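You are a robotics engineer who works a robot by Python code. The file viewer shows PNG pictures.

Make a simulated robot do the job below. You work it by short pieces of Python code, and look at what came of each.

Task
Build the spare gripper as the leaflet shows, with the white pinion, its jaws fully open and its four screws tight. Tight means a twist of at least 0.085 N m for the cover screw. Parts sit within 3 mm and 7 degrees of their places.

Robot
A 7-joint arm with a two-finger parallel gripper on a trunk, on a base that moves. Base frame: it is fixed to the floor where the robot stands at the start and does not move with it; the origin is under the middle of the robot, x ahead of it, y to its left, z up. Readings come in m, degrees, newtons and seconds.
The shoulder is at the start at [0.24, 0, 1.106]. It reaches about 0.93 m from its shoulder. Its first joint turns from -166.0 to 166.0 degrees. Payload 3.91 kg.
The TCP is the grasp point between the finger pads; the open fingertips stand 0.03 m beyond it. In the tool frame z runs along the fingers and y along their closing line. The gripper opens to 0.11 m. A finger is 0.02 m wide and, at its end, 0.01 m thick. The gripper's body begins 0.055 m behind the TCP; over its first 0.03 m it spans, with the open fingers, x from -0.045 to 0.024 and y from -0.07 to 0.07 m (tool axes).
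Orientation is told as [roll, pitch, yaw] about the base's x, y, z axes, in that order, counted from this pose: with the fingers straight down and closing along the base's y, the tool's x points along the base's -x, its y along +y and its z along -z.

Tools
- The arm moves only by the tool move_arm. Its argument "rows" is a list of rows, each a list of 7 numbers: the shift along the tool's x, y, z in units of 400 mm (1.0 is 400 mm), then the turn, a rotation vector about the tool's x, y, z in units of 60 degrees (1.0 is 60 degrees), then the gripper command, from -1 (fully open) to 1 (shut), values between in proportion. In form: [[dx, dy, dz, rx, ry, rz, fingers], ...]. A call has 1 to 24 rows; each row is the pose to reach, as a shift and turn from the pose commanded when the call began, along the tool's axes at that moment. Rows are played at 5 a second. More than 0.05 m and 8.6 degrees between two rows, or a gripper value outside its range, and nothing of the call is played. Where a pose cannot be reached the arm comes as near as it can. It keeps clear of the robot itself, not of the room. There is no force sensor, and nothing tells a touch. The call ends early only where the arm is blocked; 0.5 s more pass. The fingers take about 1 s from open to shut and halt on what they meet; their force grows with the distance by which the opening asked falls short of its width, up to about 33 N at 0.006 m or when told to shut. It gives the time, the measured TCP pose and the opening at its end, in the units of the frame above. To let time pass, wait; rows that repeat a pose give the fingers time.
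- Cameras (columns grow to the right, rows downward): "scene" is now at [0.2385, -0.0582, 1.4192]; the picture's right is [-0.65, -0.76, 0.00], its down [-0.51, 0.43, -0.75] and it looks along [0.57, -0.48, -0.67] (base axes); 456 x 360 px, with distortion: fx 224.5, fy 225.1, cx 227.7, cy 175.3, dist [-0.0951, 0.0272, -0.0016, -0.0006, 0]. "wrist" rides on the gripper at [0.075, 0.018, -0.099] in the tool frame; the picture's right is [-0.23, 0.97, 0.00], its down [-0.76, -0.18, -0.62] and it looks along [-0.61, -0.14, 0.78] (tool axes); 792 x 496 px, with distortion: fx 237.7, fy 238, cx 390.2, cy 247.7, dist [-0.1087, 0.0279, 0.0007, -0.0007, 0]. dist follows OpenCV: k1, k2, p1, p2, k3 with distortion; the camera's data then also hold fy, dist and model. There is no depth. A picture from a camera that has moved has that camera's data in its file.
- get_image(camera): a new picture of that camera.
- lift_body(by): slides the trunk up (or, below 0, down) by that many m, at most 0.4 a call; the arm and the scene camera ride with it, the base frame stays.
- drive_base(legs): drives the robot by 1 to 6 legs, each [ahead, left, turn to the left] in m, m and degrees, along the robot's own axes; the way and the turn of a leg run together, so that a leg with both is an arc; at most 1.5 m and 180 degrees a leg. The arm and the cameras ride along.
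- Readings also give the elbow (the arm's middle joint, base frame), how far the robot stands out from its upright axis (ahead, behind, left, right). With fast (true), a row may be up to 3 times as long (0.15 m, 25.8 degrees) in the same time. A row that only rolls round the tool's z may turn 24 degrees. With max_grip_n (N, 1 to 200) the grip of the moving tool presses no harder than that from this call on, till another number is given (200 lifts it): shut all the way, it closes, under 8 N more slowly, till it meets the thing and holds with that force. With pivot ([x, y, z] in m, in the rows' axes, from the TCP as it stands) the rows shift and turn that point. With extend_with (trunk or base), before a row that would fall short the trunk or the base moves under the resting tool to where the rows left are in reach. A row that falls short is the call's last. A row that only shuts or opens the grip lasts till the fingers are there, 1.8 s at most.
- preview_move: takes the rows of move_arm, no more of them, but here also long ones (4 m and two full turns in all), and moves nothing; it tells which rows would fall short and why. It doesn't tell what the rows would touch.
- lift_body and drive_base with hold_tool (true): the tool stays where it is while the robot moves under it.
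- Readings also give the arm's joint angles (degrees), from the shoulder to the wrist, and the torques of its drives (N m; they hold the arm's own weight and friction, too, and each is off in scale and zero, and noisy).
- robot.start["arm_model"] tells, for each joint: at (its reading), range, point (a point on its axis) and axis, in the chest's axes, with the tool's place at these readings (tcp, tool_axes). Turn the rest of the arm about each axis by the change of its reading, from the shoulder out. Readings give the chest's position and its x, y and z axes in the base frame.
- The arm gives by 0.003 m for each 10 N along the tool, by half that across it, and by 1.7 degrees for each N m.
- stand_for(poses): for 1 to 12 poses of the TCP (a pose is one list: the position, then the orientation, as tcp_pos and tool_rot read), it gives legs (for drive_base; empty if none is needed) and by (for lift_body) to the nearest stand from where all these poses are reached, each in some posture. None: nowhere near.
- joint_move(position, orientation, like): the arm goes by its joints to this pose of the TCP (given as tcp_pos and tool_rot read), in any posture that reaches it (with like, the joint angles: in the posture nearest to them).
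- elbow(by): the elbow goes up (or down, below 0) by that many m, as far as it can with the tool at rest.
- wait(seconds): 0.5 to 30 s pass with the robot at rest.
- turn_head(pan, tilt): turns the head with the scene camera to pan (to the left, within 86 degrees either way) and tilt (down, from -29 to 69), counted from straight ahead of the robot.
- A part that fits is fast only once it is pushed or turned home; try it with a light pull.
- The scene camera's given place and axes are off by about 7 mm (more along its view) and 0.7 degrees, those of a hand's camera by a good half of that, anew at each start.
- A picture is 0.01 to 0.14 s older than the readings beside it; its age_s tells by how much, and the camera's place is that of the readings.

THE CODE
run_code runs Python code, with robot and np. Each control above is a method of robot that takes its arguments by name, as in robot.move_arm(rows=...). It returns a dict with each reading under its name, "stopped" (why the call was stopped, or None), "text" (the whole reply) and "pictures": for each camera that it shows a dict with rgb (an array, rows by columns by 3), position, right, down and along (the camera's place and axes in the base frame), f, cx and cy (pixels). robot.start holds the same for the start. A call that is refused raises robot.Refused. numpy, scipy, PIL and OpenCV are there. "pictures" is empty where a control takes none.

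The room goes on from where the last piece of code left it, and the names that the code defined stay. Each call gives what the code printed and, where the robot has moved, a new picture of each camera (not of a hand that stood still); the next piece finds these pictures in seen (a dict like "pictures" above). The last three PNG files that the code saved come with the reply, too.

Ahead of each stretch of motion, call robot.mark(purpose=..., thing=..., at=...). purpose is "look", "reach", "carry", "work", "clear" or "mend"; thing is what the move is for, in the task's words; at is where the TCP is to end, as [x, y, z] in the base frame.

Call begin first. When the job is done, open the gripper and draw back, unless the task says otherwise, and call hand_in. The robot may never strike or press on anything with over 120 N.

Request:
begin()

```text
The code runs in /workdir/runs/start0.
clock: 0.0
tcp_pos: [0.5415, 0.0473, 1.1032]
tool_rot: [0.0, 0.0, -0.1]
grip_width: 0.1098
joint angles: [-75.1, 99.5, 57.3, 130.3, 60.4, 107.4, 117.4]
joint torques: [-0.09, 10.54, -7.24, -1.99, 0.18, -0.02, 0.06]
elbow: [0.3592, 0.3321, 1.1844]
trunk travel left (down, up): [-0.621, 0.062]
robot x, y, heading: [0.0029, 0.0029, -0.1]
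stands out: [0.591, 0.34, 0.397, 0.34]
chest position: [0.1398, -0.0006, 1.1058]
chest axes: [[1.0, 0.0, 0.0], [0.0, 1.0, 0.0], [0.0, 0.0, 1.0]]
head pan, tilt: [-40.3, 41.7]
at 0 s; pictures: scene, wrist
```

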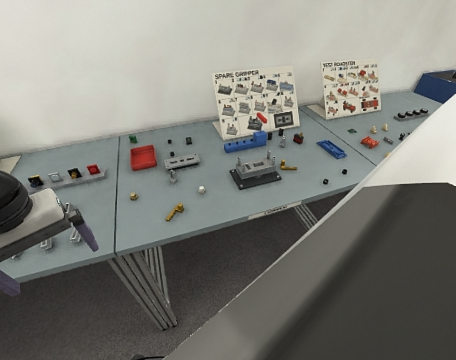

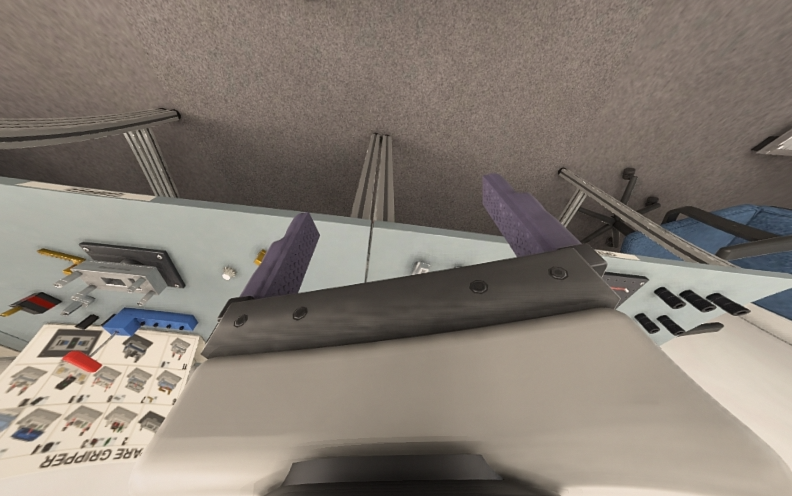

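```python
import numpy as np, cv2, json
from PIL import Image
s=robot.start
for k,v in s.items():
    if k!='pictures': print(k, v)
for k,p in s['pictures'].items():
    print(k,{a:(b if a!='rgb' else b.shape) for a,b in p.items()})
im=s['pictures']['scene']['rgb']
Image.fromarray(im[50:240,100:400]).resize((1500,950),Image.BICUBIC).save('a.png')
print([m for m in dir(robot) if not m.startswith('_')])
```

```text
stopped None
text clock: 0.0
tcp_pos: [0.5415, 0.0473, 1.1032]
tool_rot: [0.0, 0.0, -0.1]
grip_width: 0.1098
joint angles: [-75.1, 99.5, 57.3, 130.3, 60.4, 107.4, 117.4]
joint torques: [-0.09, 10.54, -7.24, -1.99, 0.18, -0.02, 0.06]
elbow: [0.3592, 0.3321, 1.1844]
trunk travel left (down, up): [-0.621, 0.062]
robot x, y, heading: [0.0029, 0.0029, -0.1]
stands out: [0.591, 0.34, 0.397, 0.34]
chest position: [0.1398, -0.0006, 1.1058]
chest axes: [[1.0, 0.0, 0.0], [0.0, 1.0, 0.0], [0.0, 0.0, 1.0]]
head pan, tilt: [-40.3, 41.7]
clock 0.0
tcp_pos [0.5415, 0.0473, 1.1032]
tool_rot [0.0, 0.0, -0.1]
grip_width 0.1098
joint angles [-75.1, 99.5, 57.3, 130.3, 60.4, 107.4, 117.4]
joint torques [-0.09, 10.54, -7.24, -1.99, 0.18, -0.02, 0.06]
elbow [0.3592, 0.3321, 1.1844]
trunk travel left (down, up) [-0.621, 0.062]
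robot x, y, heading [0.0029, 0.0029, -0.1]
stands out [0.591, 0.34, 0.397, 0.34]
chest position [0.1398, -0.0006, 1.1058]
chest axes [[1.0, 0.0, 0.0], [0.0, 1.0, 0.0], [0.0, 0.0, 1.0]]
head pan, tilt [-40.3, 41.7]
arm_model {'at': [-75.07, 99.55, 57.34, 130.29, 60.45, 107.38, 117.37], 'range': [[-164.0, 164.0], [-66.0, 124.0], [-147.0, 147.0], [2.0, 147.0], [-164.0, 164.0], [-115.0, 115.0], [-172.0, 172.0]], 'point': [[0.1, 0.0, 0.1], [0.1, 0.0, 0.0], [0.1274, 0.1029, 0.0179], [0.2193, 0.3323, 0.0785], [0.2947, 0.2534, 0.1295], [0.4021, 0.0459, 0.2026], [0.4021, 0.0459, 0.1326]], 'axis': [[0.0, 0.0, -1.0], [0.9663, -0.2576, 0.0], [0.254, 0.9529, 0.1659], [0.5575, -0.0041, -0.8302], [0.4386, -0.8476, 0.2987], [0.8881, 0.4596, 0.0], [0.0, -0.0001, -1.0]], 'slides': [False, False, False, False, False, False, False], 'tcp': [0.4021, 0.0459, -0.0024], 'tool_axes': [[-1.0, 0.0001, 0.0], [0.0001, 1.0, -0.0001], [0.0, -0.0001, -1.0]]}
scene {'position': array([ 0.2385, -0.0582,  1.4192]), 'right': array([-0.647 , -0.7625,  0.    ]), 'down': array([-0.5077,  0.4308, -0.7461]), 'along': array([ 0.5689, -0.4828, -0.6658]), 'f': 224.5, 'cx': 227.7, 'cy': 175.3, 'fy': 225.1, 'dist': array([-0.0951,  0.0272, -0.0016, -0.0006,  0.    ]), 'model': 'radial', 'age_s': 0.047, 'rgb': (360, 456, 3)}
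wrist {'position': array([0.4659, 0.062 , 1.2029]), 'right': array([2.279e-01, 9.737e-01, 5.000e-04]), 'down': array([ 0.7618, -0.1786,  0.6227]), 'along': array([ 0.6064, -0.1416, -0.7824]), 'f': 237.7, 'cx': 390.2, 'cy': 247.7, 'fy': 238.0, 'dist': array([-0.1087,  0.0279,  0.0007, -0.0007,  0.    ]), 'model': 'radial', 'age_s': 0.021, 'rgb': (496, 792, 3)}
['Refused', 'start']
at 0 s; pictures: a.png
```

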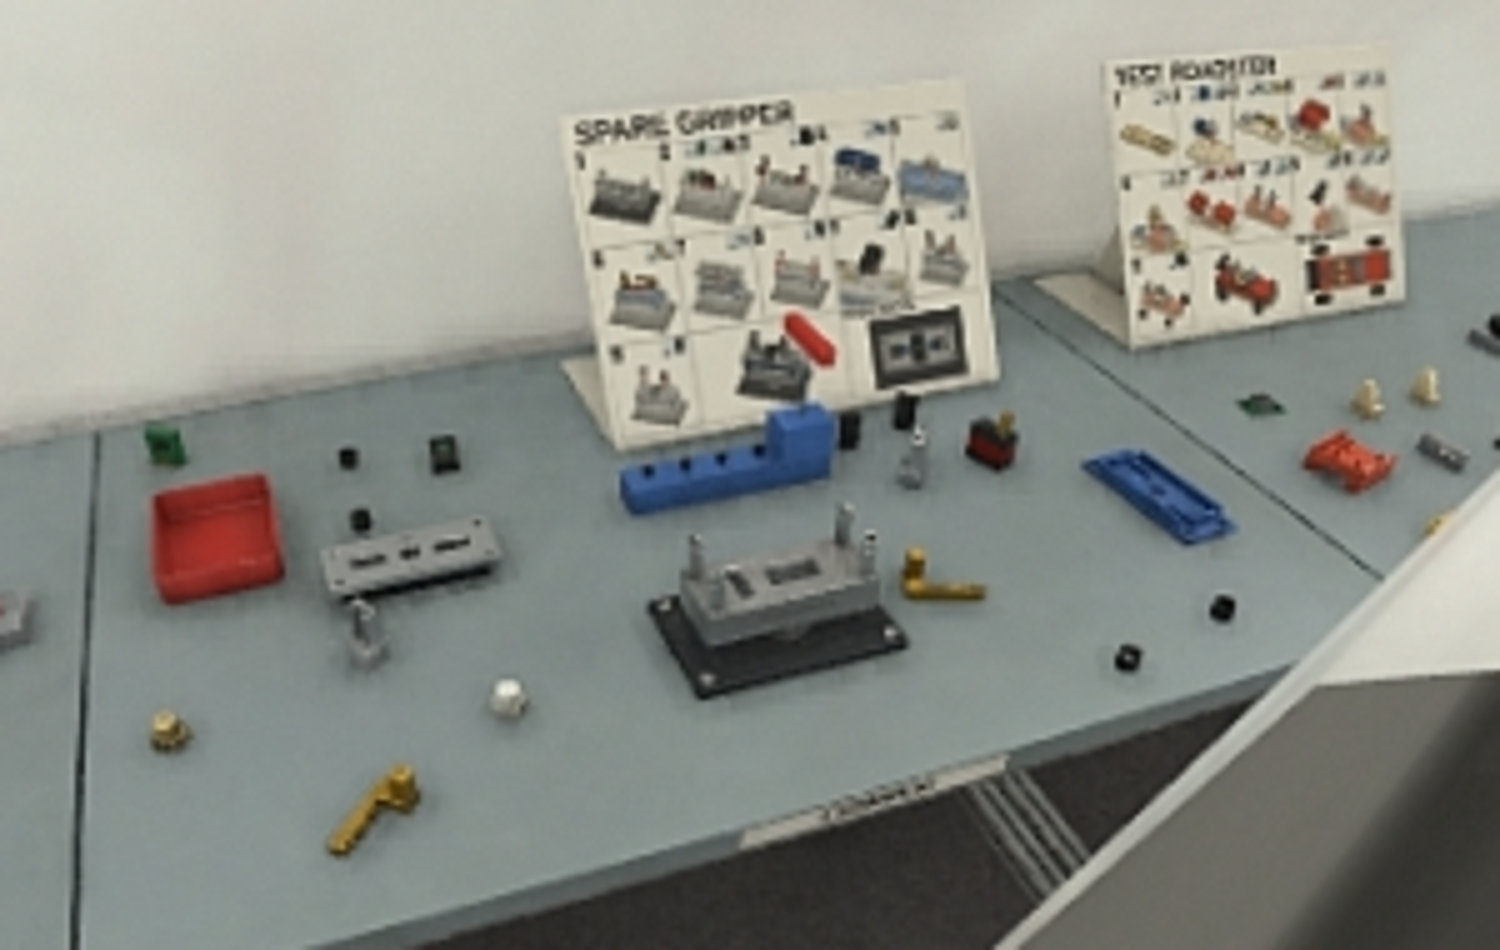

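```python
from scipy.spatial.transform import Rotation as Rot
from scipy.optimize import least_squares
def Kof(p): return np.array([[p['f'],0,p['cx']],[0,p['fy'],p['cy']],[0,0,1.]])
def Rof(p):
    M=np.array([p['right'],p['down'],p['along']]).T
    u,_,vt=np.linalg.svd(M); return u@vt
def ray(p,uv):
    n=cv2.undistortPointsIter(np.array([[uv]],float),Kof(p),np.array(p['dist'],float),None,None,(3,100,1e-10))[0,0]
    d=Rof(p)@np.array([n[0],n[1],1.]); return np.array(p['position'],float),d/np.linalg.norm(d)
def onz(p,uv,z):
    o,d=ray(p,uv); return o+d*(z-o[2])/d[2]
def proj(p,X):
    X=np.atleast_2d(np.array(X,float)); Xc=(X-np.array(p['position']))@Rof(p)
    return cv2.projectPoints(Xc,np.zeros(3),np.zeros(3),Kof(p),np.array(p['dist'],float))[0][:,0]
def tri(obs):
    A=np.zeros((3,3));b=np.zeros(3)
    for p,uv in obs:
        o,d=ray(p,uv);M=np.eye(3)-np.outer(d,d);A+=M;b+=M@o
    X=np.linalg.solve(A,b)
    return X,[np.round(proj(p,X)[0]-uv,1) for p,uv in obs]
np.set_printoptions(precision=4,suppress=True,linewidth=160)
S0=s['pictures']['scene'];W0=s['pictures']['wrist']
print(tri([(S0,(201.5,189.5)),(W0,(229,272))]))
print(tri([(S0,(114.7,254)),(W0,(371,227))]))
print(tri([(S0,(240,189)),(W0,(186,286))]), tri([(S0,(240,189)),(W0,(166,250))]))
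Image.fromarray(W0['rgb'][170:490,0:400]).resize((1400,1120),Image.BICUBIC).rotate(180).save('a.png')
```

```text
(array([ 0.7162, -0.3441,  0.8625]), [array([0. , 0.1]), array([-0. ,  0.2])])
(array([ 0.6701, -0.0179,  0.8667]), [array([-0.2, -1.8]), array([ 0.5, -2.9])])
(array([ 0.6923, -0.4716,  0.8472]), [array([-6.5, -8.8]), array([ -5.6, -17.4])]) (array([ 0.6382, -0.455 ,  0.8522]), [array([0.1, 0.2]), array([-0. ,  0.4])])
at 0 s; pictures: a.png
```

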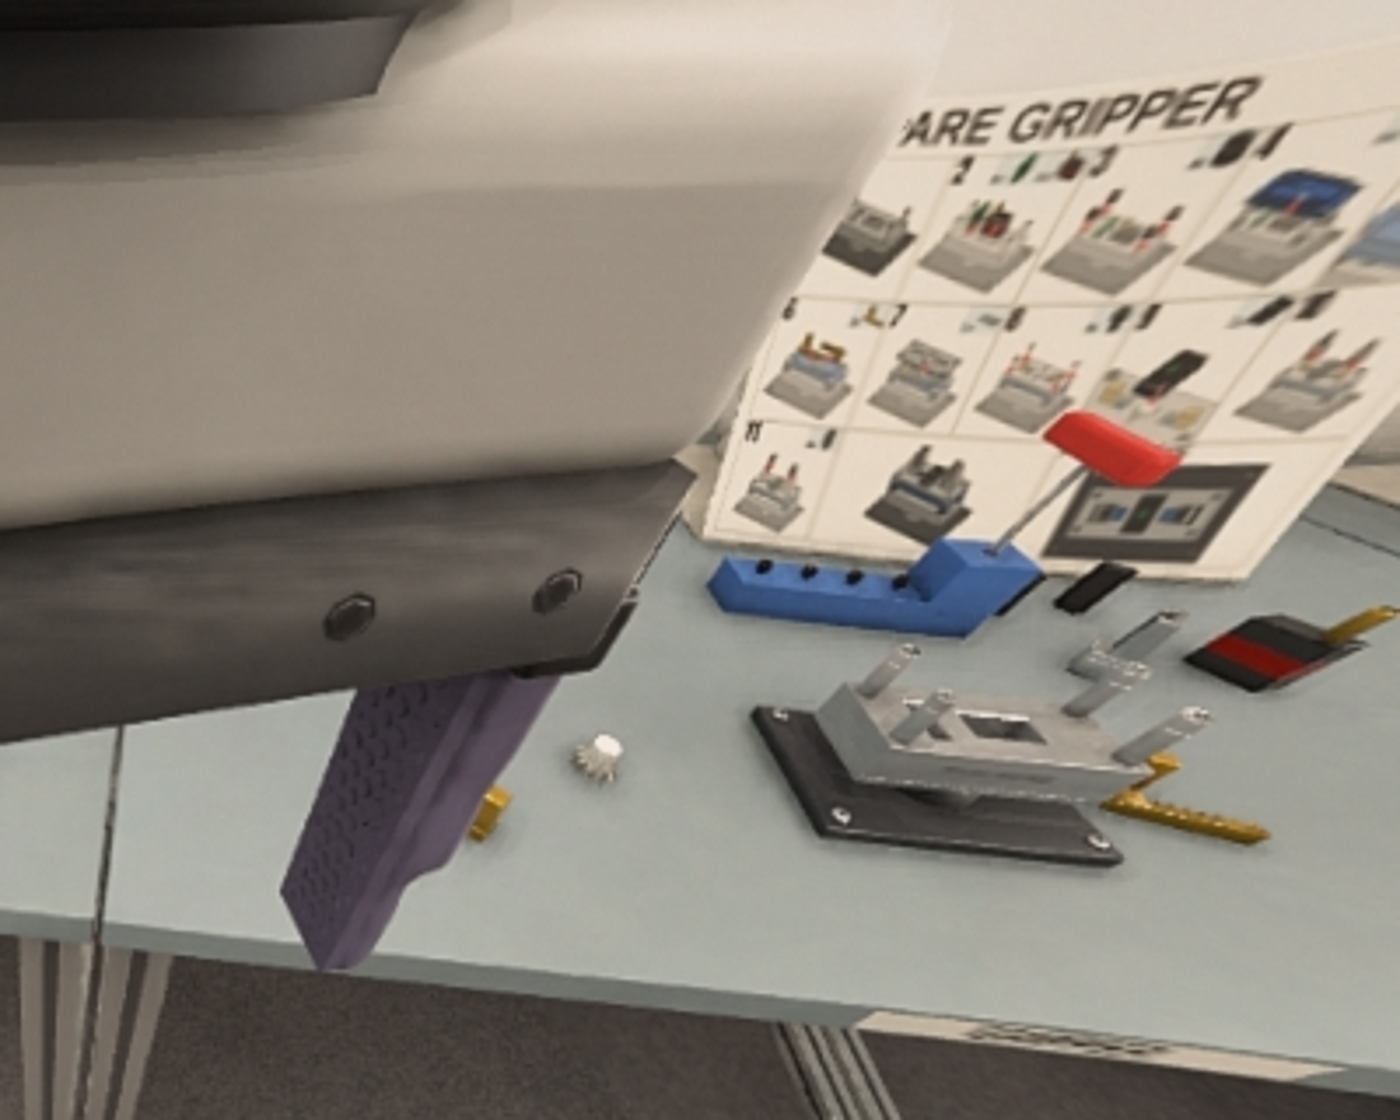

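```python
def z5(x,y): return (100+x/5-0.4,50+y/5-0.4)
pts=dict(edgeL=(350,925),edgeR=(1290,665),backL=(100,432),backR=(1000,275),seamL_front=(73,1010),seamR=(1380,580),board=(165,460),tray=(215,560),sp1=(348,462),sp2=(360,525),cam=(443,465),cover=(410,575),fing1=(368,655),pin_w=(508,708),pin_b=(168,738),rack1=(370,815),baseFL=(698,695),baseFR=(908,643),baseBL=(648,600),blockL=(630,512),blockR=(835,475),pad1=(850,445),pad2=(905,425),fing2=(910,480),motor=(990,460),blue=(1160,500),rack2=(945,592),sp3=(1222,612),sp4=(1128,662),leafL=(620,450),leafR=(998,385))
for k,v in pts.items(): print(k,onz(S0,z5(*v),0.85))
print(tri([(S0,z5(563,117)),(W0,(229,272))])[0])
```

```text
edgeL [ 0.6351 -0.1685  0.85  ]
edgeR [ 0.3743 -0.8189  0.85  ]
backL [ 1.2833 -0.2547  0.85  ]
backR [ 0.931  -1.2157  0.85  ]
seamL_front [ 0.6855 -0.0168  0.85  ]
seamR [ 0.3709 -0.98    0.85  ]
board [ 1.1917 -0.2844  0.85  ]
tray [ 1.0175 -0.2569  0.85  ]
sp1 [ 1.0741 -0.414   0.85  ]
sp2 [ 0.9809 -0.3738  0.85  ]
cam [ 1.0123 -0.478   0.85  ]
cover [ 0.8945 -0.3708  0.85  ]
fing1 [ 0.8337 -0.2967  0.85  ]
pin_w [ 0.7212 -0.345   0.85  ]
pin_b [ 0.8505 -0.1455  0.85  ]
rack1 [ 0.7001 -0.2205  0.85  ]
baseFL [ 0.6439 -0.4562  0.85  ]
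baseFR [ 0.5816 -0.6142  0.85  ]
baseBL [ 0.7466 -0.497   0.85  ]
blockL [ 0.8454 -0.5613  0.85  ]
blockR [ 0.7694 -0.7393  0.85  ]
pad1 [ 0.7941 -0.7875  0.85  ]
pad2 [ 0.7838 -0.8556  0.85  ]
fing2 [ 0.7204 -0.7856  0.85  ]
motor [ 0.6933 -0.8693  0.85  ]
blue [ 0.5549 -0.9365  0.85  ]
rack2 [ 0.601  -0.6839  0.85  ]
sp3 [ 0.4404 -0.8355  0.85  ]
sp4 [ 0.4592 -0.7252  0.85  ]
leafL [ 0.9263 -0.617   0.85  ]
leafR [ 0.7723 -0.9911  0.85  ]
[ 0.4484 -0.0798  1.263 ]
at 0 s; pictures: none, as the robot has not moved
```

```python
H=-21.85
poses=[[1.19,-0.284,0.88,0,0,H],[0.555,-0.9365,0.87,0,0,H],[0.44,-0.8355,0.87,0,0,H],[0.69,-0.87,0.88,0,0,H],[0.66,-0.55,0.95,0,0,H],[0.784,-0.8556,0.88,0,0,H],[1.074,-0.414,0.87,0,0,H]]
try: print(robot.stand_for(poses=poses)['text'])
except Exception as e: print(e)
try: print(robot.stand_for(poses=poses[1:])['text'])
except Exception as e: print(e)
im=S0['rgb']
Image.fromarray(im).resize((1368,1080),Image.BICUBIC).save('a.png')
```

```text
legs: [[0.375, -0.3, 0.0]]
by: -0.1
legs: [[0.3, -0.375, 0.0]]
by: -0.2
at 0 s; pictures: scene, wrist, a.png
```

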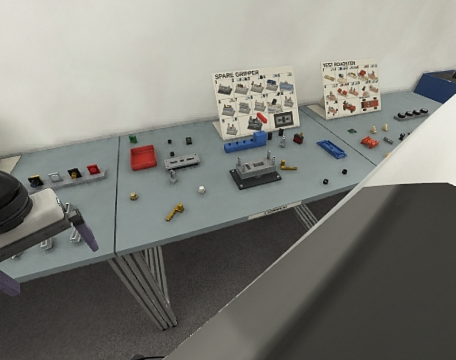

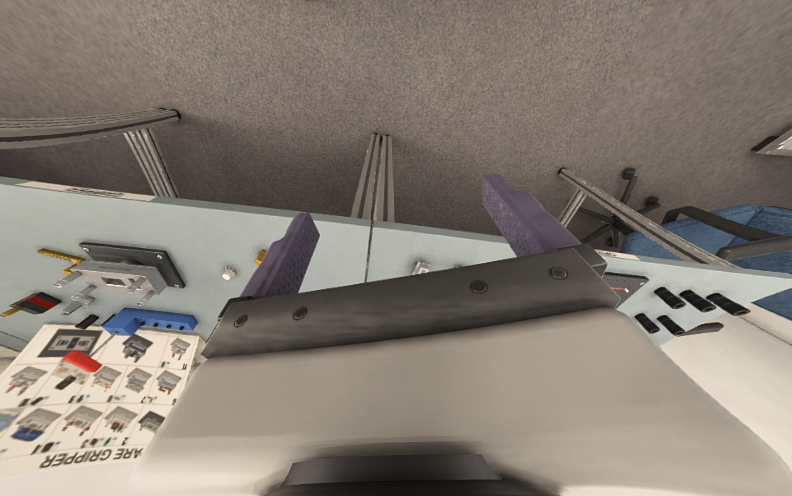

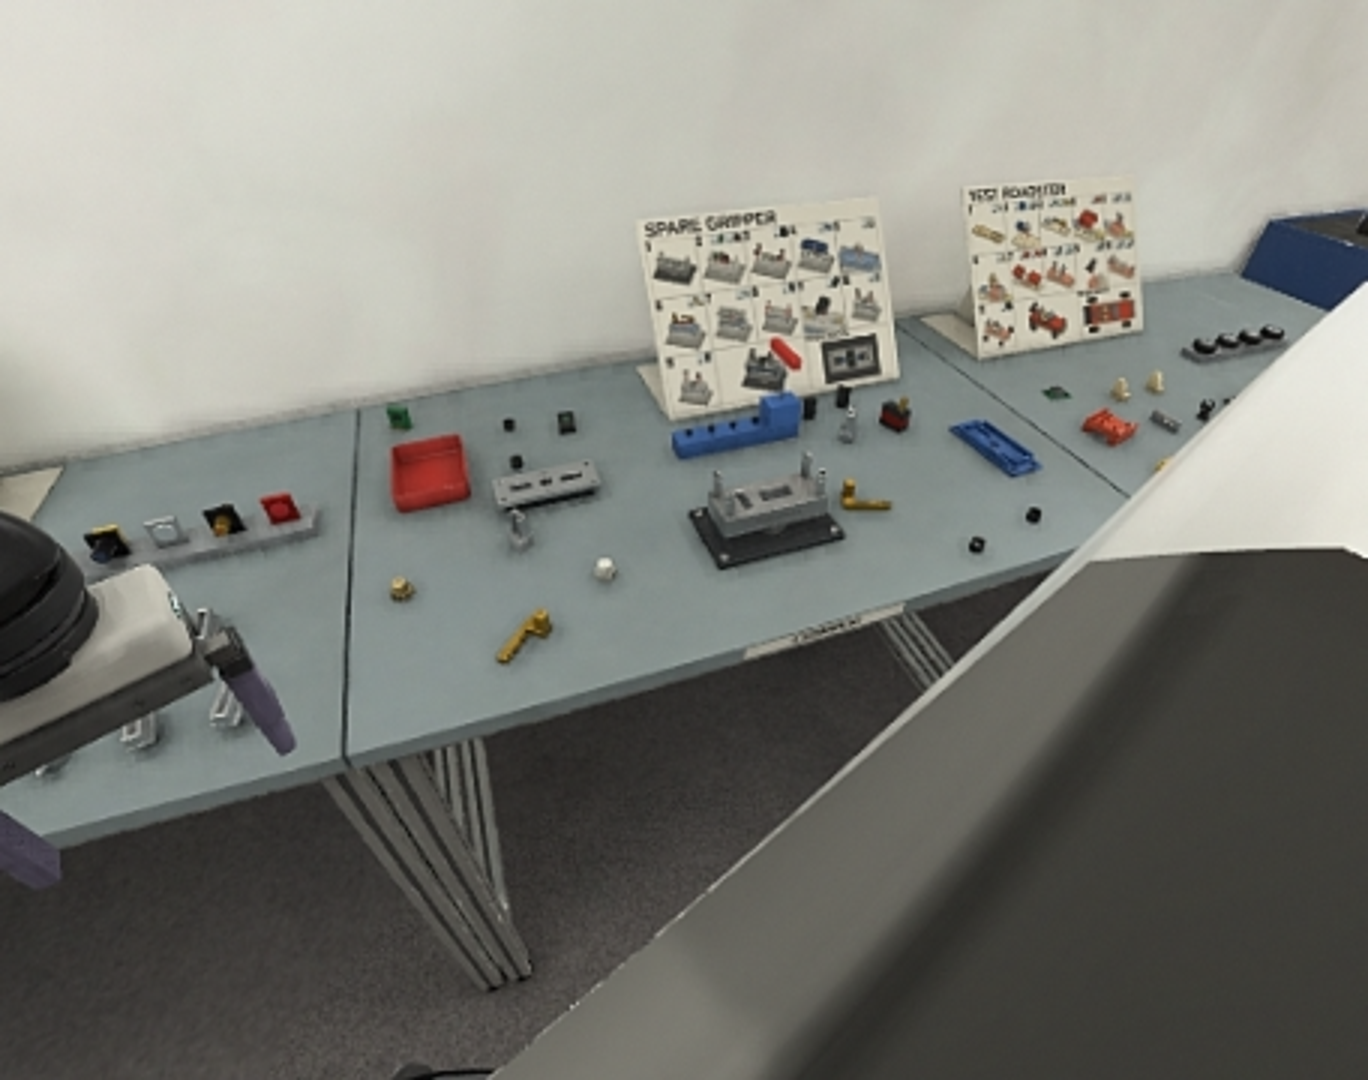

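```python
H=-21.85
RB=Rot.from_euler('z',H,degrees=True).as_matrix()   # bench->base
R0=np.diag([-1.,1,-1])
def b2w(p): return RB@np.array(p,float)
def w2b(p): return RB.T@np.array(p,float)
def conv(p):
    q=dict(p)
    for k in ('position','right','down','along'): q[k]=w2b(p[k])
    return q
def leg_to(r,u,v,h=0):
    x,y,hd=r['robot x, y, heading']
    t=b2w([u,v,0])-np.array([x,y,0]); t=Rot.from_euler('z',-hd,degrees=True).apply(t)[:2]
    th=np.radians(H+h-hd)
    if abs(th)>1e-4:
        V=np.array([[np.sin(th),-(1-np.cos(th))],[1-np.cos(th),np.sin(th)]])/th
        t=np.linalg.solve(V,t)
    return [float(t[0]),float(t[1]),float(np.degrees(th))]
leg=leg_to(s,0.31,-0.01);print(leg)
robot.mark(purpose='look',thing='leaflet',at=list(b2w([0.85,0.035,1.103])))
r=robot.drive_base(legs=[leg]);print(r['text'])
print(w2b(r['robot x, y, heading'][:2]+[0]),w2b(r['tcp_pos']))
```

```text
[0.3020616268010757, -0.07213859611452415, -21.75]
clock: 2.4
tcp_pos: [0.8016, -0.2884, 1.1035]
tool_rot: [0.1, 0.0, -21.8]
grip_width: 0.1098
joint angles: [-75.1, 99.6, 57.3, 130.3, 60.5, 107.4, 117.4]
joint torques: [0.13, 10.5, -7.24, -2.24, 0.18, 0.06, 0.07]
elbow: [0.7357, 0.0448, 1.184]
trunk travel left (down, up): [-0.621, 0.062]
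robot x, y, heading: [0.2819, -0.13, -22.0]
stands out: [0.591, 0.34, 0.397, 0.34]
chest position: [0.411, -0.1819, 1.1057]
chest axes: [[0.928, -0.3727, -0.0003], [0.3727, 0.928, 0.0001], [0.0002, -0.0002, 1.0]]
head pan, tilt: [-40.3, 41.7]
[ 0.31   -0.0157  0.    ] [0.8514 0.0307 1.1035]
at 2 s; pictures: scene, wrist
```

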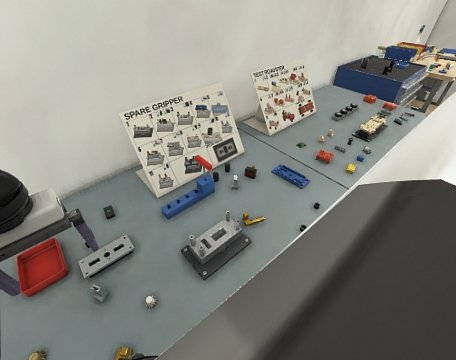

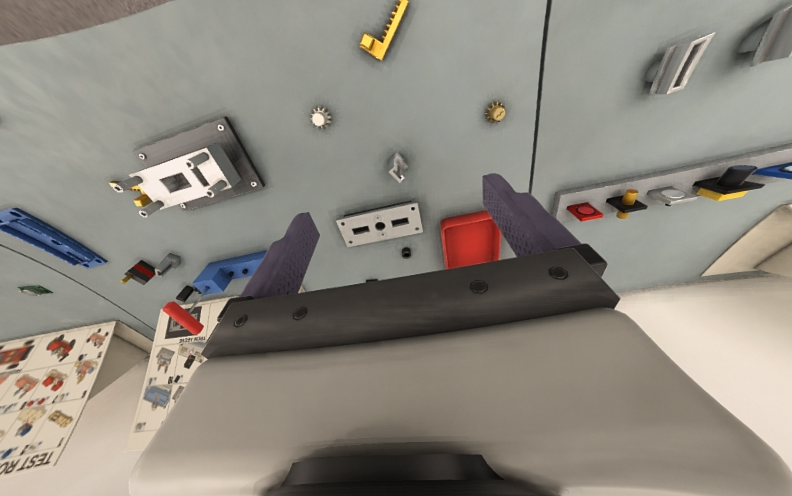

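```python
DB={}
DB['S0']=conv(S0);DB['W0']=conv(W0);DB['S1']=conv(seen['scene']);DB['W1']=conv(seen['wrist'])
def crop(p,x0,y0,x1,y1,k=4,name='a.png',rot=False,marks=None,grid=None,gamma=None):
    im=p['rgb'] if isinstance(p,dict) else p
    x0=max(0,int(x0));y0=max(0,int(y0));x1=min(int(x1),im.shape[1]);y1=min(int(y1),im.shape[0])
    c=cv2.resize(np.ascontiguousarray(im[y0:y1,x0:x1]),None,fx=k,fy=k,interpolation=cv2.INTER_CUBIC)
    if gamma: c=(255*(c/255.)**gamma).astype(np.uint8)
    if marks is not None:
        for m in marks:
            cv2.circle(c,(int(round((m[0]-x0+.5)*k-.5)),int(round((m[1]-y0+.5)*k-.5))),2,(255,0,255),-1)
    if grid:
        for x in range((x0//grid+1)*grid,x1,grid):
            X=int((x-x0+.5)*k);cv2.line(c,(X,0),(X,8),(255,255,0),1);cv2.putText(c,str(x),(X-14,20),0,0.42,(255,255,0),1)
        for y in range((y0//grid+1)*grid,y1,grid):
            Y=int((y-y0+.5)*k);cv2.line(c,(0,Y),(8,Y),(255,255,0),1);cv2.putText(c,str(y),(10,Y+4),0,0.42,(255,255,0),1)
    if rot: c=c[::-1,::-1]
    if name: Image.fromarray(c).save(name)
    return c
crop(DB['S1'],60,70,340,330,5,'a.png',grid=20)
crop(DB['W1'],0,0,520,330,3,'b.png',grid=20)
```

```text
at 2 s; pictures: a.png, b.png
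```

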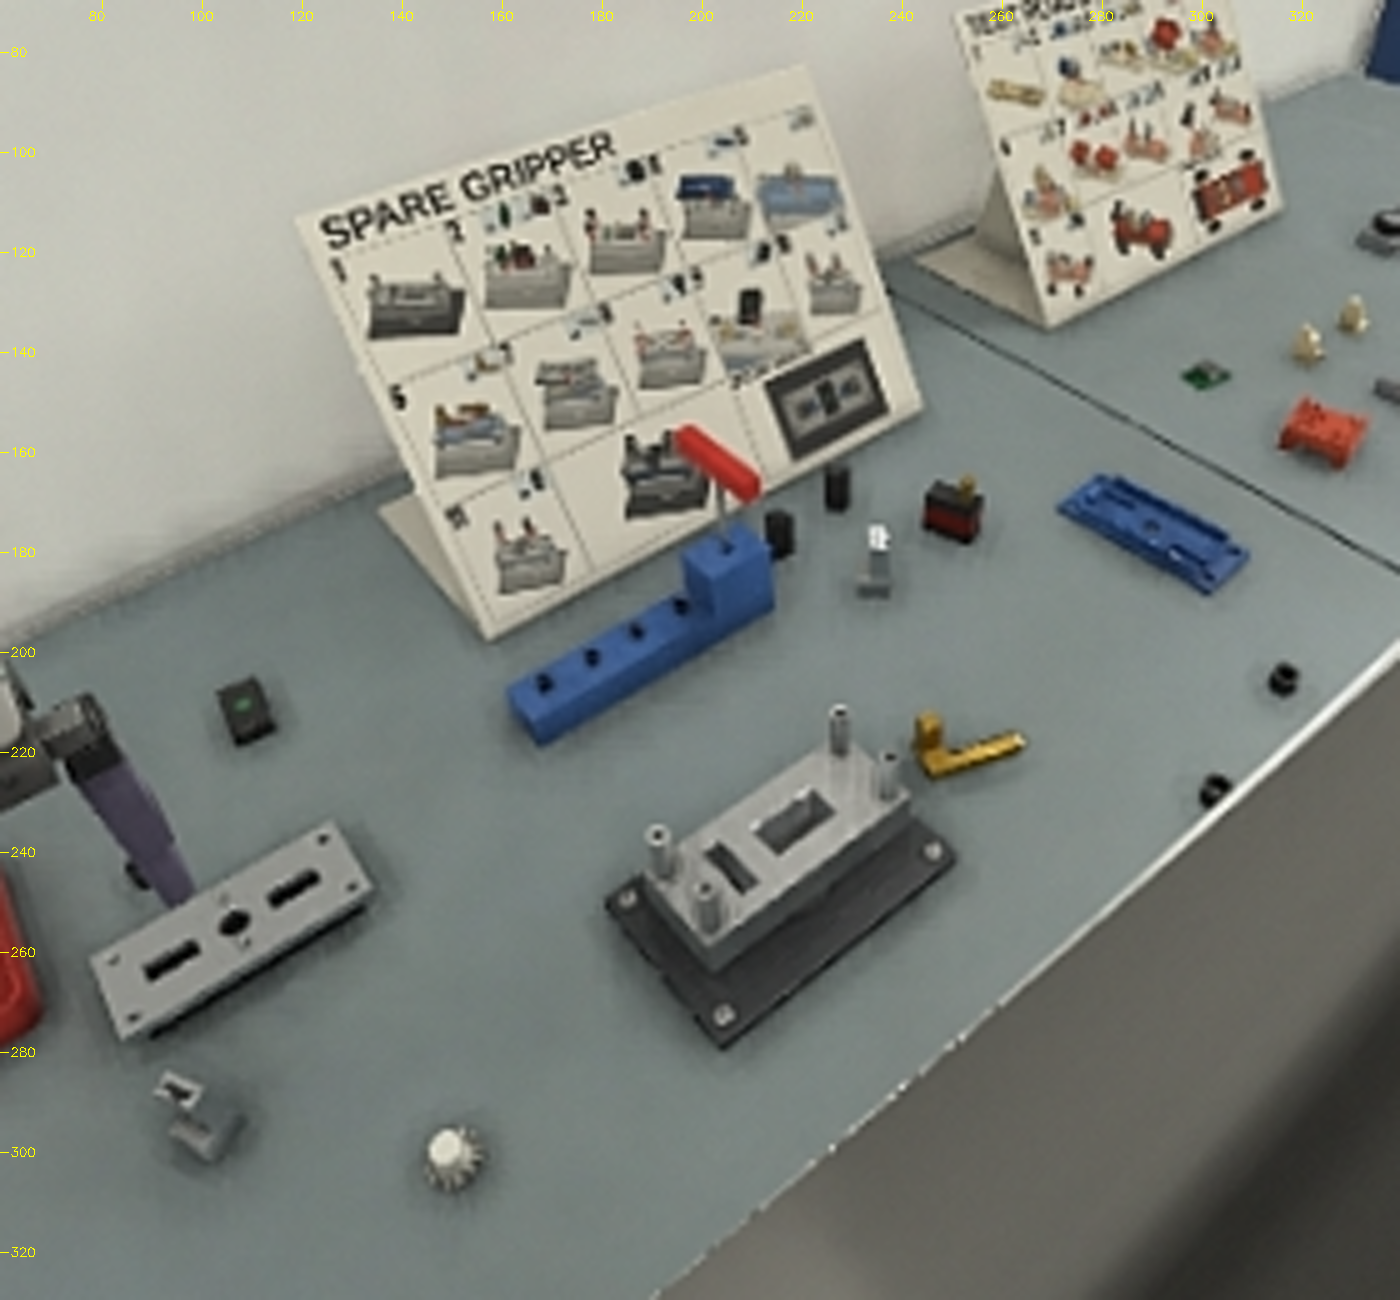

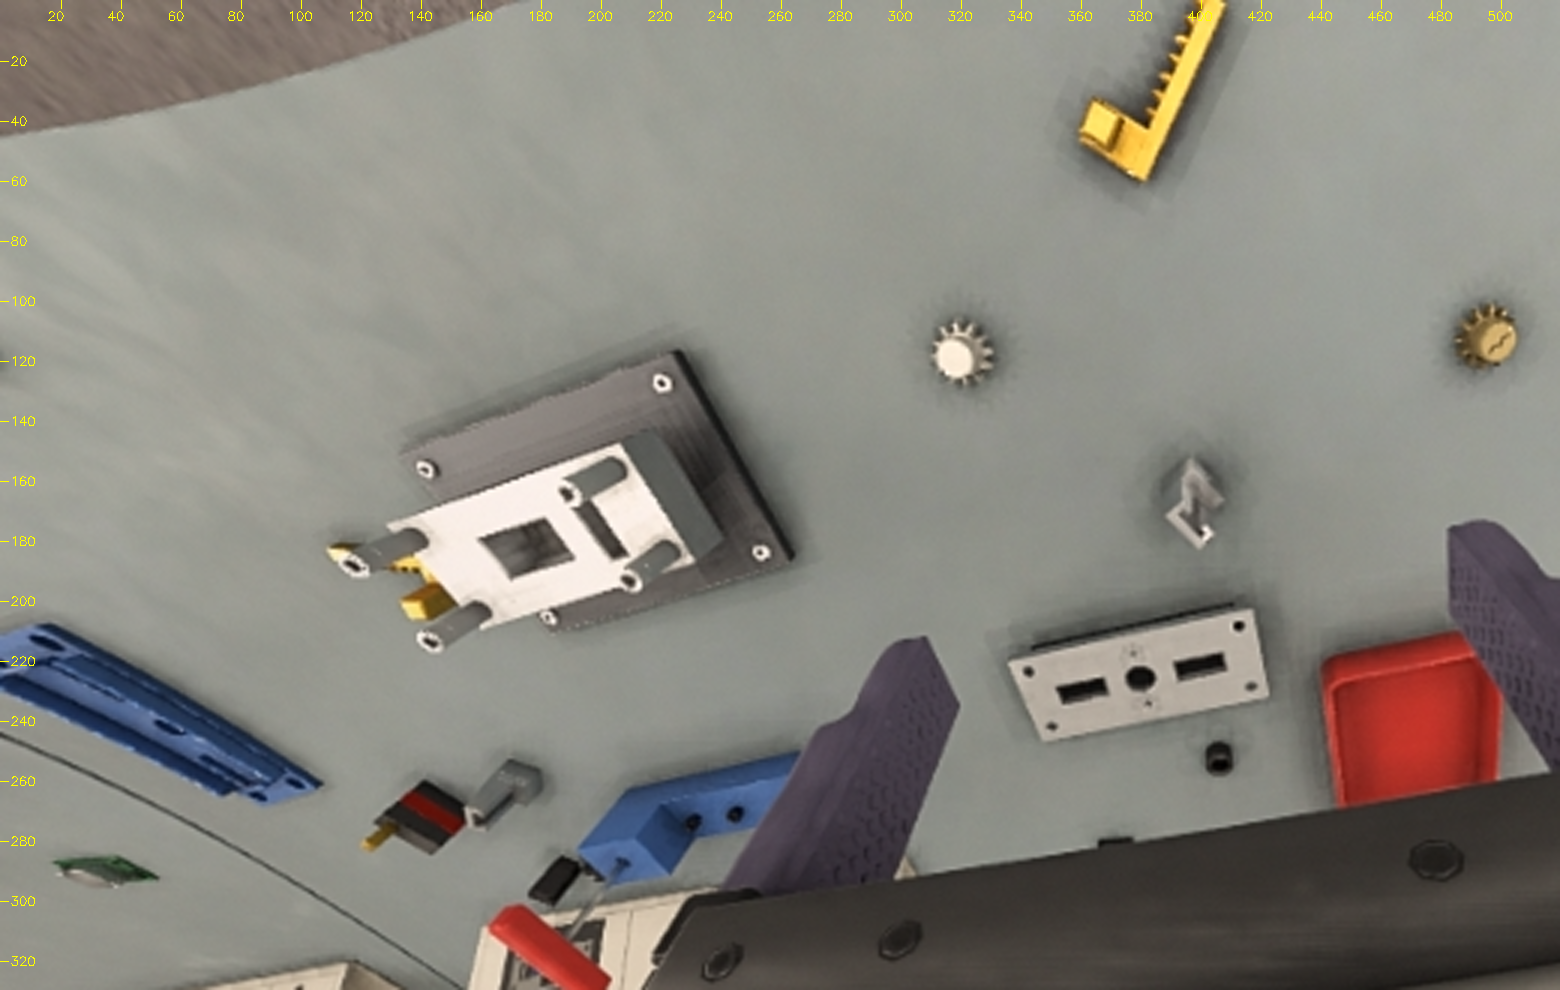

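```python
def px(x0,y0,k): return lambda x,y:(x0+(x+.5)/k-.5,y0+(y+.5)/k-.5)
a0=px(100,50,5);a1=px(60,70,5);w1=px(0,0,3);
w0=lambda x,y:px(0,170,3.5)(1399-x,1119-y)
D=DB
for n,o in dict(TL=[('S0',a0(558,115)),('S1',a1(294,217))],TR=[('S0',a0(963,77)),('S1',a1(805,65))],BL=[('S0',a0(619,450)),('S1',a1(489,641)),('W0',w0(703,540))],BR=[('S0',a0(999,381)),('S1',a1(924,408)),('W0',w0(1243,582))],
  key=[('S0',a0(810,338)),('S1',a1(718,462)),('W0',w0(1112,447)),('W1',w1(550,955))],
  postBL=[('S1',a1(658,833)),('W0',w0(910,650)),('W1',w1(631,580))],
  postFL=[('S1',a1(705,887)),('W0',w0(942,695)),('W1',w1(569,492))],
  postFR=[('S1',a1(891,757)),('W0',w0(1198,714)),('W1',w1(353,565))],
  postBR=[('S1',a1(839,711)),('W0',w0(1133,667)),('W1',w1(430,641))],
  boltFL=[('S1',a1(724,1014)),('W0',w0(841,816)),('W1',w1(662,382))],
  boltBL=[('S1',a1(628,899)),('W0',w0(782,714)),('W1',w1(761,552))],
  boltFR=[('S1',a1(933,850)),('W0',w0(1098,840)),('W1',w1(427,468))],
  pin=[('S1',a1(447,1145)),('W0',w0(606,746)),('W1',w1(954,358))],
  ).items():
    print(n,tri([(D[k],uv) for k,uv in o]))
```

```text
TL (array([ 1.2929, -0.2346,  1.0921]), [array([-0.1, -0. ]), array([0.2, 0. ])])
TR (array([ 1.2784, -0.6565,  1.0963]), [array([-0.2,  0.2]), array([ 0.2, -0.2])])
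BL (array([ 1.0822, -0.2241,  0.861 ]), [array([-0.1, -1.1]), array([1.7, 1.2]), array([1.4, 0.5])])
BR (array([ 1.0859, -0.6306,  0.8609]), [array([-0.1, -1.1]), array([1.4, 1. ]), array([3.4, 0.1])])
key (array([ 1.0095, -0.371 ,  0.9842]), [array([ 0.2, -0.9]), array([1.4, 0.8]), array([4.9, 0.3]), array([-1.6, -0.5])])
postBL (array([ 0.8417, -0.2084,  0.9344]), [array([1.6, 0.8]), array([3.5, 1.5]), array([-2.6,  0.4])])
postFL (array([ 0.8027, -0.2084,  0.9332]), [array([1.4, 0.9]), array([2.5, 1.3]), array([-1.7,  0.8])])
postFR (array([ 0.8028, -0.3287,  0.934 ]), [array([1.1, 0.5]), array([4.2, 0.9]), array([-2.3,  0.3])])
postBR (array([ 0.8427, -0.3271,  0.9349]), [array([1.3, 0.8]), array([3.4, 1. ]), array([-1.6,  0.8])])
boltFL (array([ 0.7773, -0.195 ,  0.8599]), [array([1.5, 0.2]), array([2.7, 1.7]), array([-1.6, -0.9])])
boltBL (array([ 0.8631, -0.1926,  0.8632]), [array([ 1.3, -0. ]), array([2.5, 1.5]), array([-1.6, -1. ])])
boltFR (array([ 0.7784, -0.3418,  0.8608]), [array([1. , 0.3]), array([3.6, 1.1]), array([-2.1, -0.2])])
pin (array([ 0.8045, -0.0553,  0.8684]), [array([1.7, 0.1]), array([1.8, 1.7]), array([-0.6, -1. ])])
at 2 s; pictures: none, as the robot has not moved
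```

```python
from scipy.spatial.transform import Slerp
def Rt(yaw=0,pitch=0,roll=0): return Rot.from_euler('xyz',[roll,pitch,yaw],degrees=True).as_matrix()@R0
def rpy(R): return Rot.from_matrix(R@R0).as_euler('xyz',degrees=True)
def meas(r):
    return w2b(r['tcp_pos']), RB.T@Rot.from_euler('xyz',r['tool_rot'],degrees=True).as_matrix()@R0
class St: pass
ST=St(); ST.r=r; ST.p,ST.R=meas(r); ST.g=-1.0; ST.n=0
def gw(w): return float(np.clip(1-2*w/0.11,-1,1))
def sync(): ST.p,ST.R=meas(ST.r)
def status():
    r=ST.r;p,R=meas(r)
    print('t',r['clock'],'tcp',p,'rpy',rpy(R).round(2),'w',r['grip_width'],'err_mm',((p-ST.p)*1e3).round(1),'rot',np.degrees(Rot.from_matrix(R@ST.R.T).as_rotvec()).round(2),'stop',r['stopped'])
    print('   q',r['joint angles'],'tau',r['joint torques'],'elbow',w2b(r['elbow']).round(3))
def plan(wps,step=0.04,rstep=7.5,blend=0.0,ease=True):
    """wps: list of (pos,R or None,grip or None). returns list of poses (p,R,g)"""
    P=[ST.p];Rs=[ST.R];G=[ST.g]
    for w in wps:
        P.append(np.array(w[0],float) if w[0] is not None else P[-1]);Rs.append(w[1] if len(w)>1 and w[1] is not None else Rs[-1]);G.append(w[2] if len(w)>2 and w[2] is not None else G[-1])
    L=[0]
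    for i in range(1,len(P)):
        a=np.degrees(Rot.from_matrix(Rs[i-1].T@Rs[i]).magnitude())
        L.append(L[-1]+max(np.linalg.norm(P[i]-P[i-1])/step,a/rstep,1e-3))
    L=np.array(L);sl=Slerp(L,Rot.from_matrix(Rs));P=np.array(P)
    T=L[-1]
    if ease and T>1.5:
        n=int(np.ceil(T+1));w=np.ones(n);w[0]=w[-1]=0.5;t=np.cumsum(w)/w.sum()*T
    else:
        n=max(1,int(np.ceil(T-1e-6)));t=np.arange(1,n+1)/n*T
    t=np.minimum(t,T)
    return [(np.array([np.interp(x,L,P[:,j]) for j in range(3)]),sl(x).as_matrix(),float(np.interp(x,L,G))) for x in t]
def torows(poses,p0,Rr):
    return [list(map(float,list(Rr.T@(p-p0)/0.4)+list(np.degrees(Rot.from_matrix(Rr.T@R).as_rotvec())/60)+[g])) for p,R,g in poses]
def play(poses,**kw):
    i=0
    while i<len(poses):
        ch=[]
        for q in poses[i:i+24]:
            if ch and np.degrees(Rot.from_matrix(ST.R.T@q[1]).magnitude())>175: break
            ch.append(q)
        r=robot.move_arm(rows=torows(ch,ST.p,ST.R),**kw); ST.r=r
        ST.p,ST.R,ST.g=ch[-1]; i+=len(ch)
        if r['stopped'] or 'short' in r['text']:
            print('STOPPED:',r['text']); sync(); return False
    return True
def go(*wps,step=0.04,rstep=7.5,ease=True,quiet=False,**kw):
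    ok=play(plan(wps,step,rstep,ease=ease),**kw)
    if not quiet: status()
    return ok
def prev(*wps):
    poses=plan(wps,0.06,12,ease=False)[:24]
    print(robot.preview_move(rows=torows(poses,ST.p,ST.R))['text'])
def snap(name,cam='wrist',n=1):
    ims=[];
    for i in range(n):
        q=robot.get_image(camera=cam);p=q['pictures'][cam];ims.append(p['rgb'].astype(np.float32))
    p=conv(p);p['rgb']=np.clip(np.mean(ims,0)+.5,0,255).astype(np.uint8);p['tcp'],p['R']=meas(ST.r);p['cmd']=(ST.p.copy(),ST.R.copy());p['w']=ST.r['grip_width'];p['q']=ST.r['joint angles']
    DB[name]=p;return p
def mark(purpose,thing,at): robot.mark(purpose=purpose,thing=thing,at=[float(x) for x in b2w(at)])
CAM=np.array([0.075,0.018,-0.099])
Rl=Rt(0,-38)
tc=np.array([1.025,-0.41,1.11])-Rl@CAM
print(tc, (tc+Rl[:,2]*0.03-np.array([1.185,-0.435,0.975]))@np.array([-0.76,0,0.65]))
prev((tc,Rl))
```

```text
[ 1.1451 -0.428   1.0782] 0.06801273123569174
every row is in reach
at 2 s; pictures: scene, wrist
```

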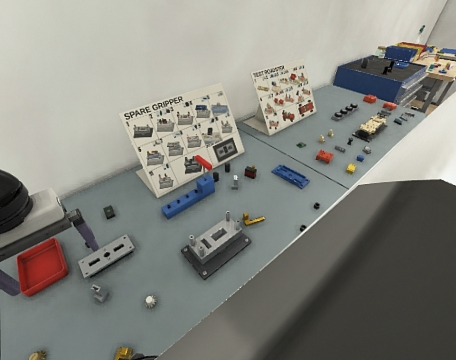

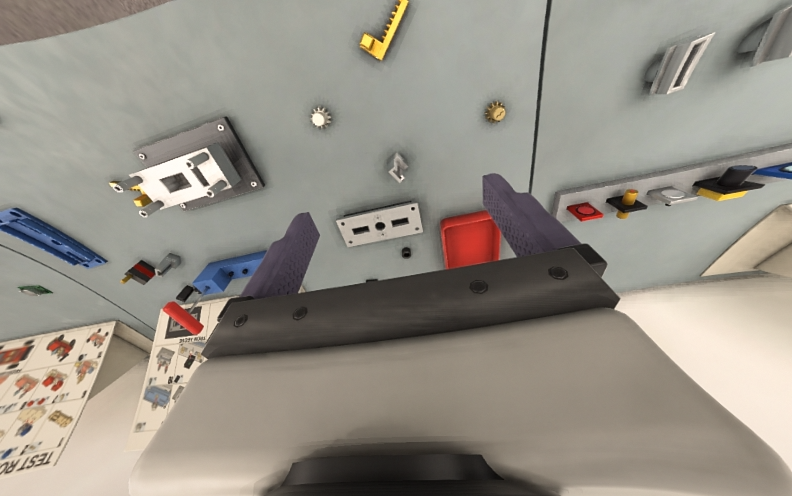

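```python
Rl=Rt(0,-27)
tc=np.array([0.99,-0.40,1.115])-Rl@CAM
print(tc,(tc+Rl[:,2]*0.03-np.array([1.185,-0.435,0.975]))@np.array([-0.76,0,0.65]))
mark('look','leaflet',tc)
go((tc,Rl))
p=snap('L1',n=4)
def rectify(p,O,ex,ey,w,h,res):
    xs,ys=np.meshgrid(np.arange(int(w/res))*res,np.arange(int(h/res))*res)
    X=np.array(O)+xs[...,None]*np.array(ex)+ys[...,None]*np.array(ey)
    Xc=(X.reshape(-1,3)-p['position'])@Rof(p)
    x=Xc[:,0]/Xc[:,2];y=Xc[:,1]/Xc[:,2];r2=x*x+y*y;k1,k2,p1,p2,_=p['dist']
    d=1+k1*r2+k2*r2*r2
    u=(x*d+2*p1*x*y+p2*(r2+2*x*x))*p['f']+p['cx'];v=(y*d+p1*(r2+2*y*y)+2*p2*x*y)*p['fy']+p['cy']
    u[Xc[:,2]<=0]=-100
    return cv2.remap(p['rgb'],u.reshape(xs.shape).astype(np.float32),v.reshape(xs.shape).astype(np.float32),cv2.INTER_CUBIC)
LO=np.array([1.285,-0.215,1.095]);Lx=np.array([0,-1.,0]);Ly=np.array([-0.65,0,-0.76])
Image.fromarray(rectify(p,LO,Lx,Ly,0.45,0.33,0.00028)).save('a.png')
```

```text
[ 1.1018 -0.418   1.0608] 0.09132453933590633
t 5.8 tcp [ 1.1018 -0.419   1.0583] rpy [ -0.2  -26.9    0.25] w 0.1098 err_mm [ 0.  -1.  -2.5] rot [-0.18  0.1   0.16] stop None
   q [4.9, 107.3, 92.6, 70.9, 99.0, 86.5, 103.8] tau [-0.34, 17.98, -8.94, -1.29, 0.59, -0.18, -0.02] elbow [ 0.89  -0.081  1.211]
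at 6 s; pictures: scene, wrist, a.png
```

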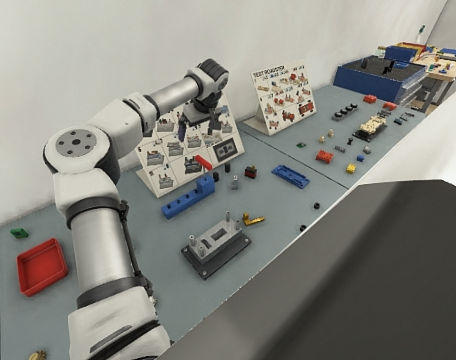

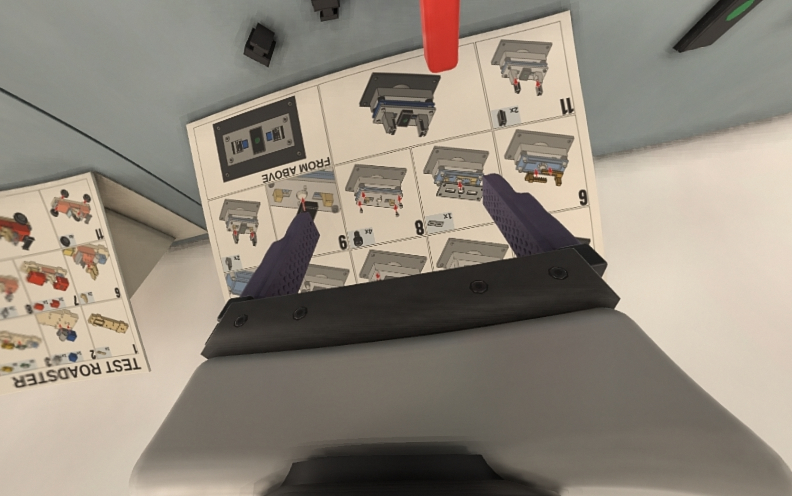

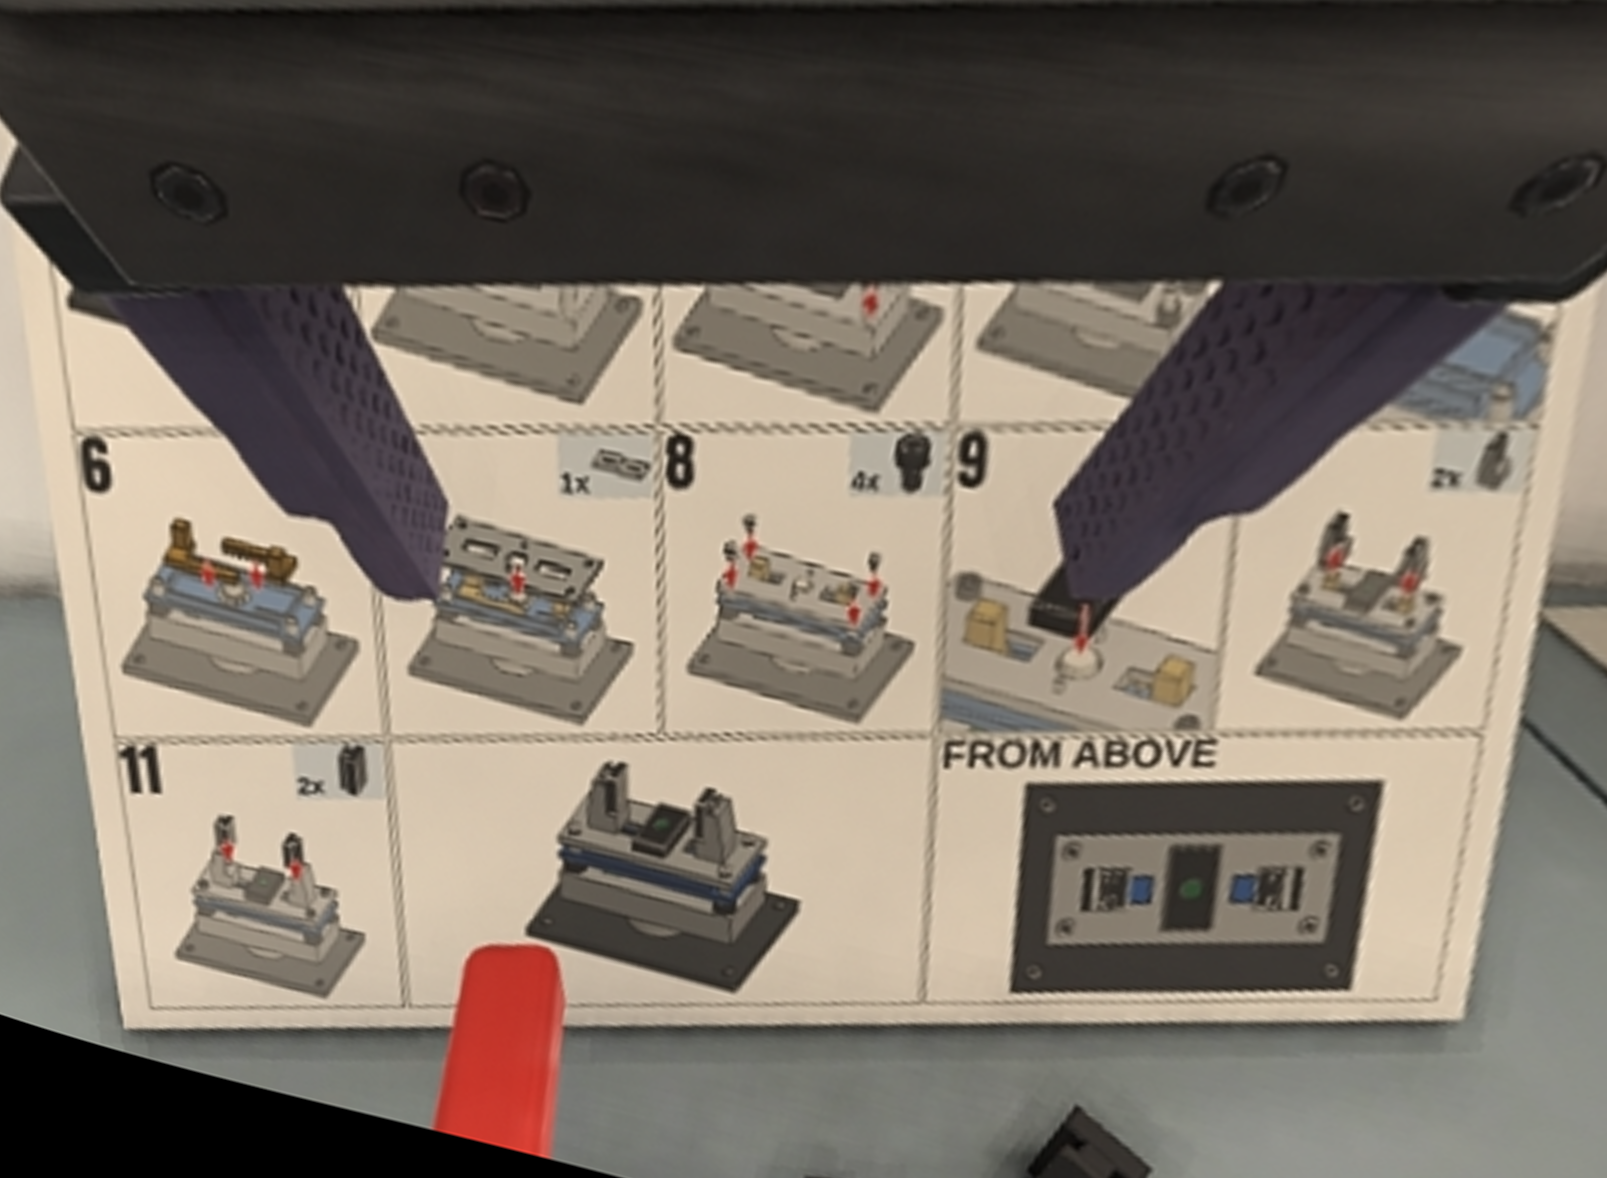

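```python
p=DB['L1']
def rpt(x,y,res=0.00028,O=LO,ex=Lx,ey=Ly): return O+x*res*ex+y*res*ey
L={k:proj(p,rpt(*v))[0] for k,v in dict(BL=(125,1028),BR=(1463,1018),l1=(150,1007),r1=(1438,998),l2=(116,742),r2=(1482,733),l3=(74,432),r3=(1542,425)).items()}
print(tri([(p,L['BL']),(D['S1'],a1(489,641))]),tri([(p,L['BR']),(D['S1'],a1(924,408))]))
def f(x):
    O=np.array([x[0],x[1],0.853]);yaw,tilt,W,m,h0,h=x[2:]
    ex=np.array([np.sin(yaw),-np.cos(yaw),0]);n=np.array([np.cos(yaw),np.sin(yaw),0]);up=n*np.sin(tilt)+np.array([0,0,np.cos(tilt)])
    X=dict(BL=O,BR=O+W*ex,l1=O+m*ex+h0*up,r1=O+(W-m)*ex+h0*up,l2=O+m*ex+(h0+h)*up,r2=O+(W-m)*ex+(h0+h)*up,l3=O+m*ex+(h0+2*h)*up,r3=O+(W-m)*ex+(h0+2*h)*up)
    return np.concatenate([proj(p,X[k])[0]-L[k] for k in X])
o=least_squares(f,[1.08,-0.22,0,0.5,0.4,0.008,0.008,0.08]);print(o.x,np.degrees(o.x[2:4]),np.abs(o.fun).max())
x=o.x;LB=np.array([x[0],x[1],0.853]);Lx=np.array([np.sin(x[2]),-np.cos(x[2]),0]);Lup=np.array([np.cos(x[2]),np.sin(x[2]),0])*np.sin(x[3])+np.array([0,0,np.cos(x[3])]);Ln=np.cross(Lx,Lup)
print(Ln,(ST.p+ST.R[:,2]*0.03-LB)@Ln,(p['position']-LB)@Ln)
```

```text
(array([ 1.1133, -0.2275,  0.8398]), [array([-0.4, -1.6]), array([-0.3, -0.2])]) (array([ 1.117 , -0.6562,  0.8402]), [array([ 2.3, -1.5]), array([ 0.5, -0.6])])
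[ 1.1086 -0.2348  0.0079  0.5188  0.4134  0.0089  0.0067  0.0857] [ 0.4512 29.7277] 0.7692714427248291
[-0.8684 -0.0068  0.4959] 0.08512355884194023 0.2338651986213145
at 6 s; pictures: none, as the robot has not moved
```

```python
Rc0=DB['L1']['R'].T@Rof(DB['L1']); CAM=DB['L1']['R'].T@(DB['L1']['position']-DB['L1']['tcp']);print(Rc0,CAM)
def vcam(tc,R):
    q=dict(DB['L1']);M=R@Rc0;q['position']=tc+R@CAM;q['right'],q['down'],q['along']=M.T;return q
def simview(tc,R,name):
    q=vcam(tc,R);im=DB['L1']['rgb'].copy()//2
    for s_ in (0.007,0.093,0.178,0.264):
        cv2.polylines(im,[proj(q,[LB+Lup*s_+Lx*t for t in np.linspace(0.009,0.404,20)]).astype(np.int32)],False,(0,255,0))
    for t in np.linspace(0.009,0.404,6):
        cv2.polylines(im,[proj(q,[LB+Lup*s_+Lx*t for s_ in np.linspace(0.093,0.264,20)]).astype(np.int32)],False,(0,255,0))
    Image.fromarray(im).save(name)
    print('clear',[round(float((tc+R@np.array([sx,sy,0.03])-LB)@Ln),3) for sx in(-.01,.01) for sy in(-.065,.065)],tc)
R1=Rt(0,-58)@Rot.from_euler('z',-8,degrees=True).as_matrix()
t1=LB+Lup*0.18+Lx*0.195+Ln*0.17-R1@CAM
simview(t1,R1,'a.png');prev((t1,R1))
```

```text
[[-0.2254 -0.7606 -0.6088]
 [ 0.9743 -0.1752 -0.1418]
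 [ 0.0012 -0.6251  0.7805]] [ 0.0756  0.0156 -0.1   ]
clear [0.037, 0.037, 0.038, 0.037] [ 1.1773 -0.4352  1.1059]
every row is in reach
at 6 s; pictures: scene, wrist, a.png
```

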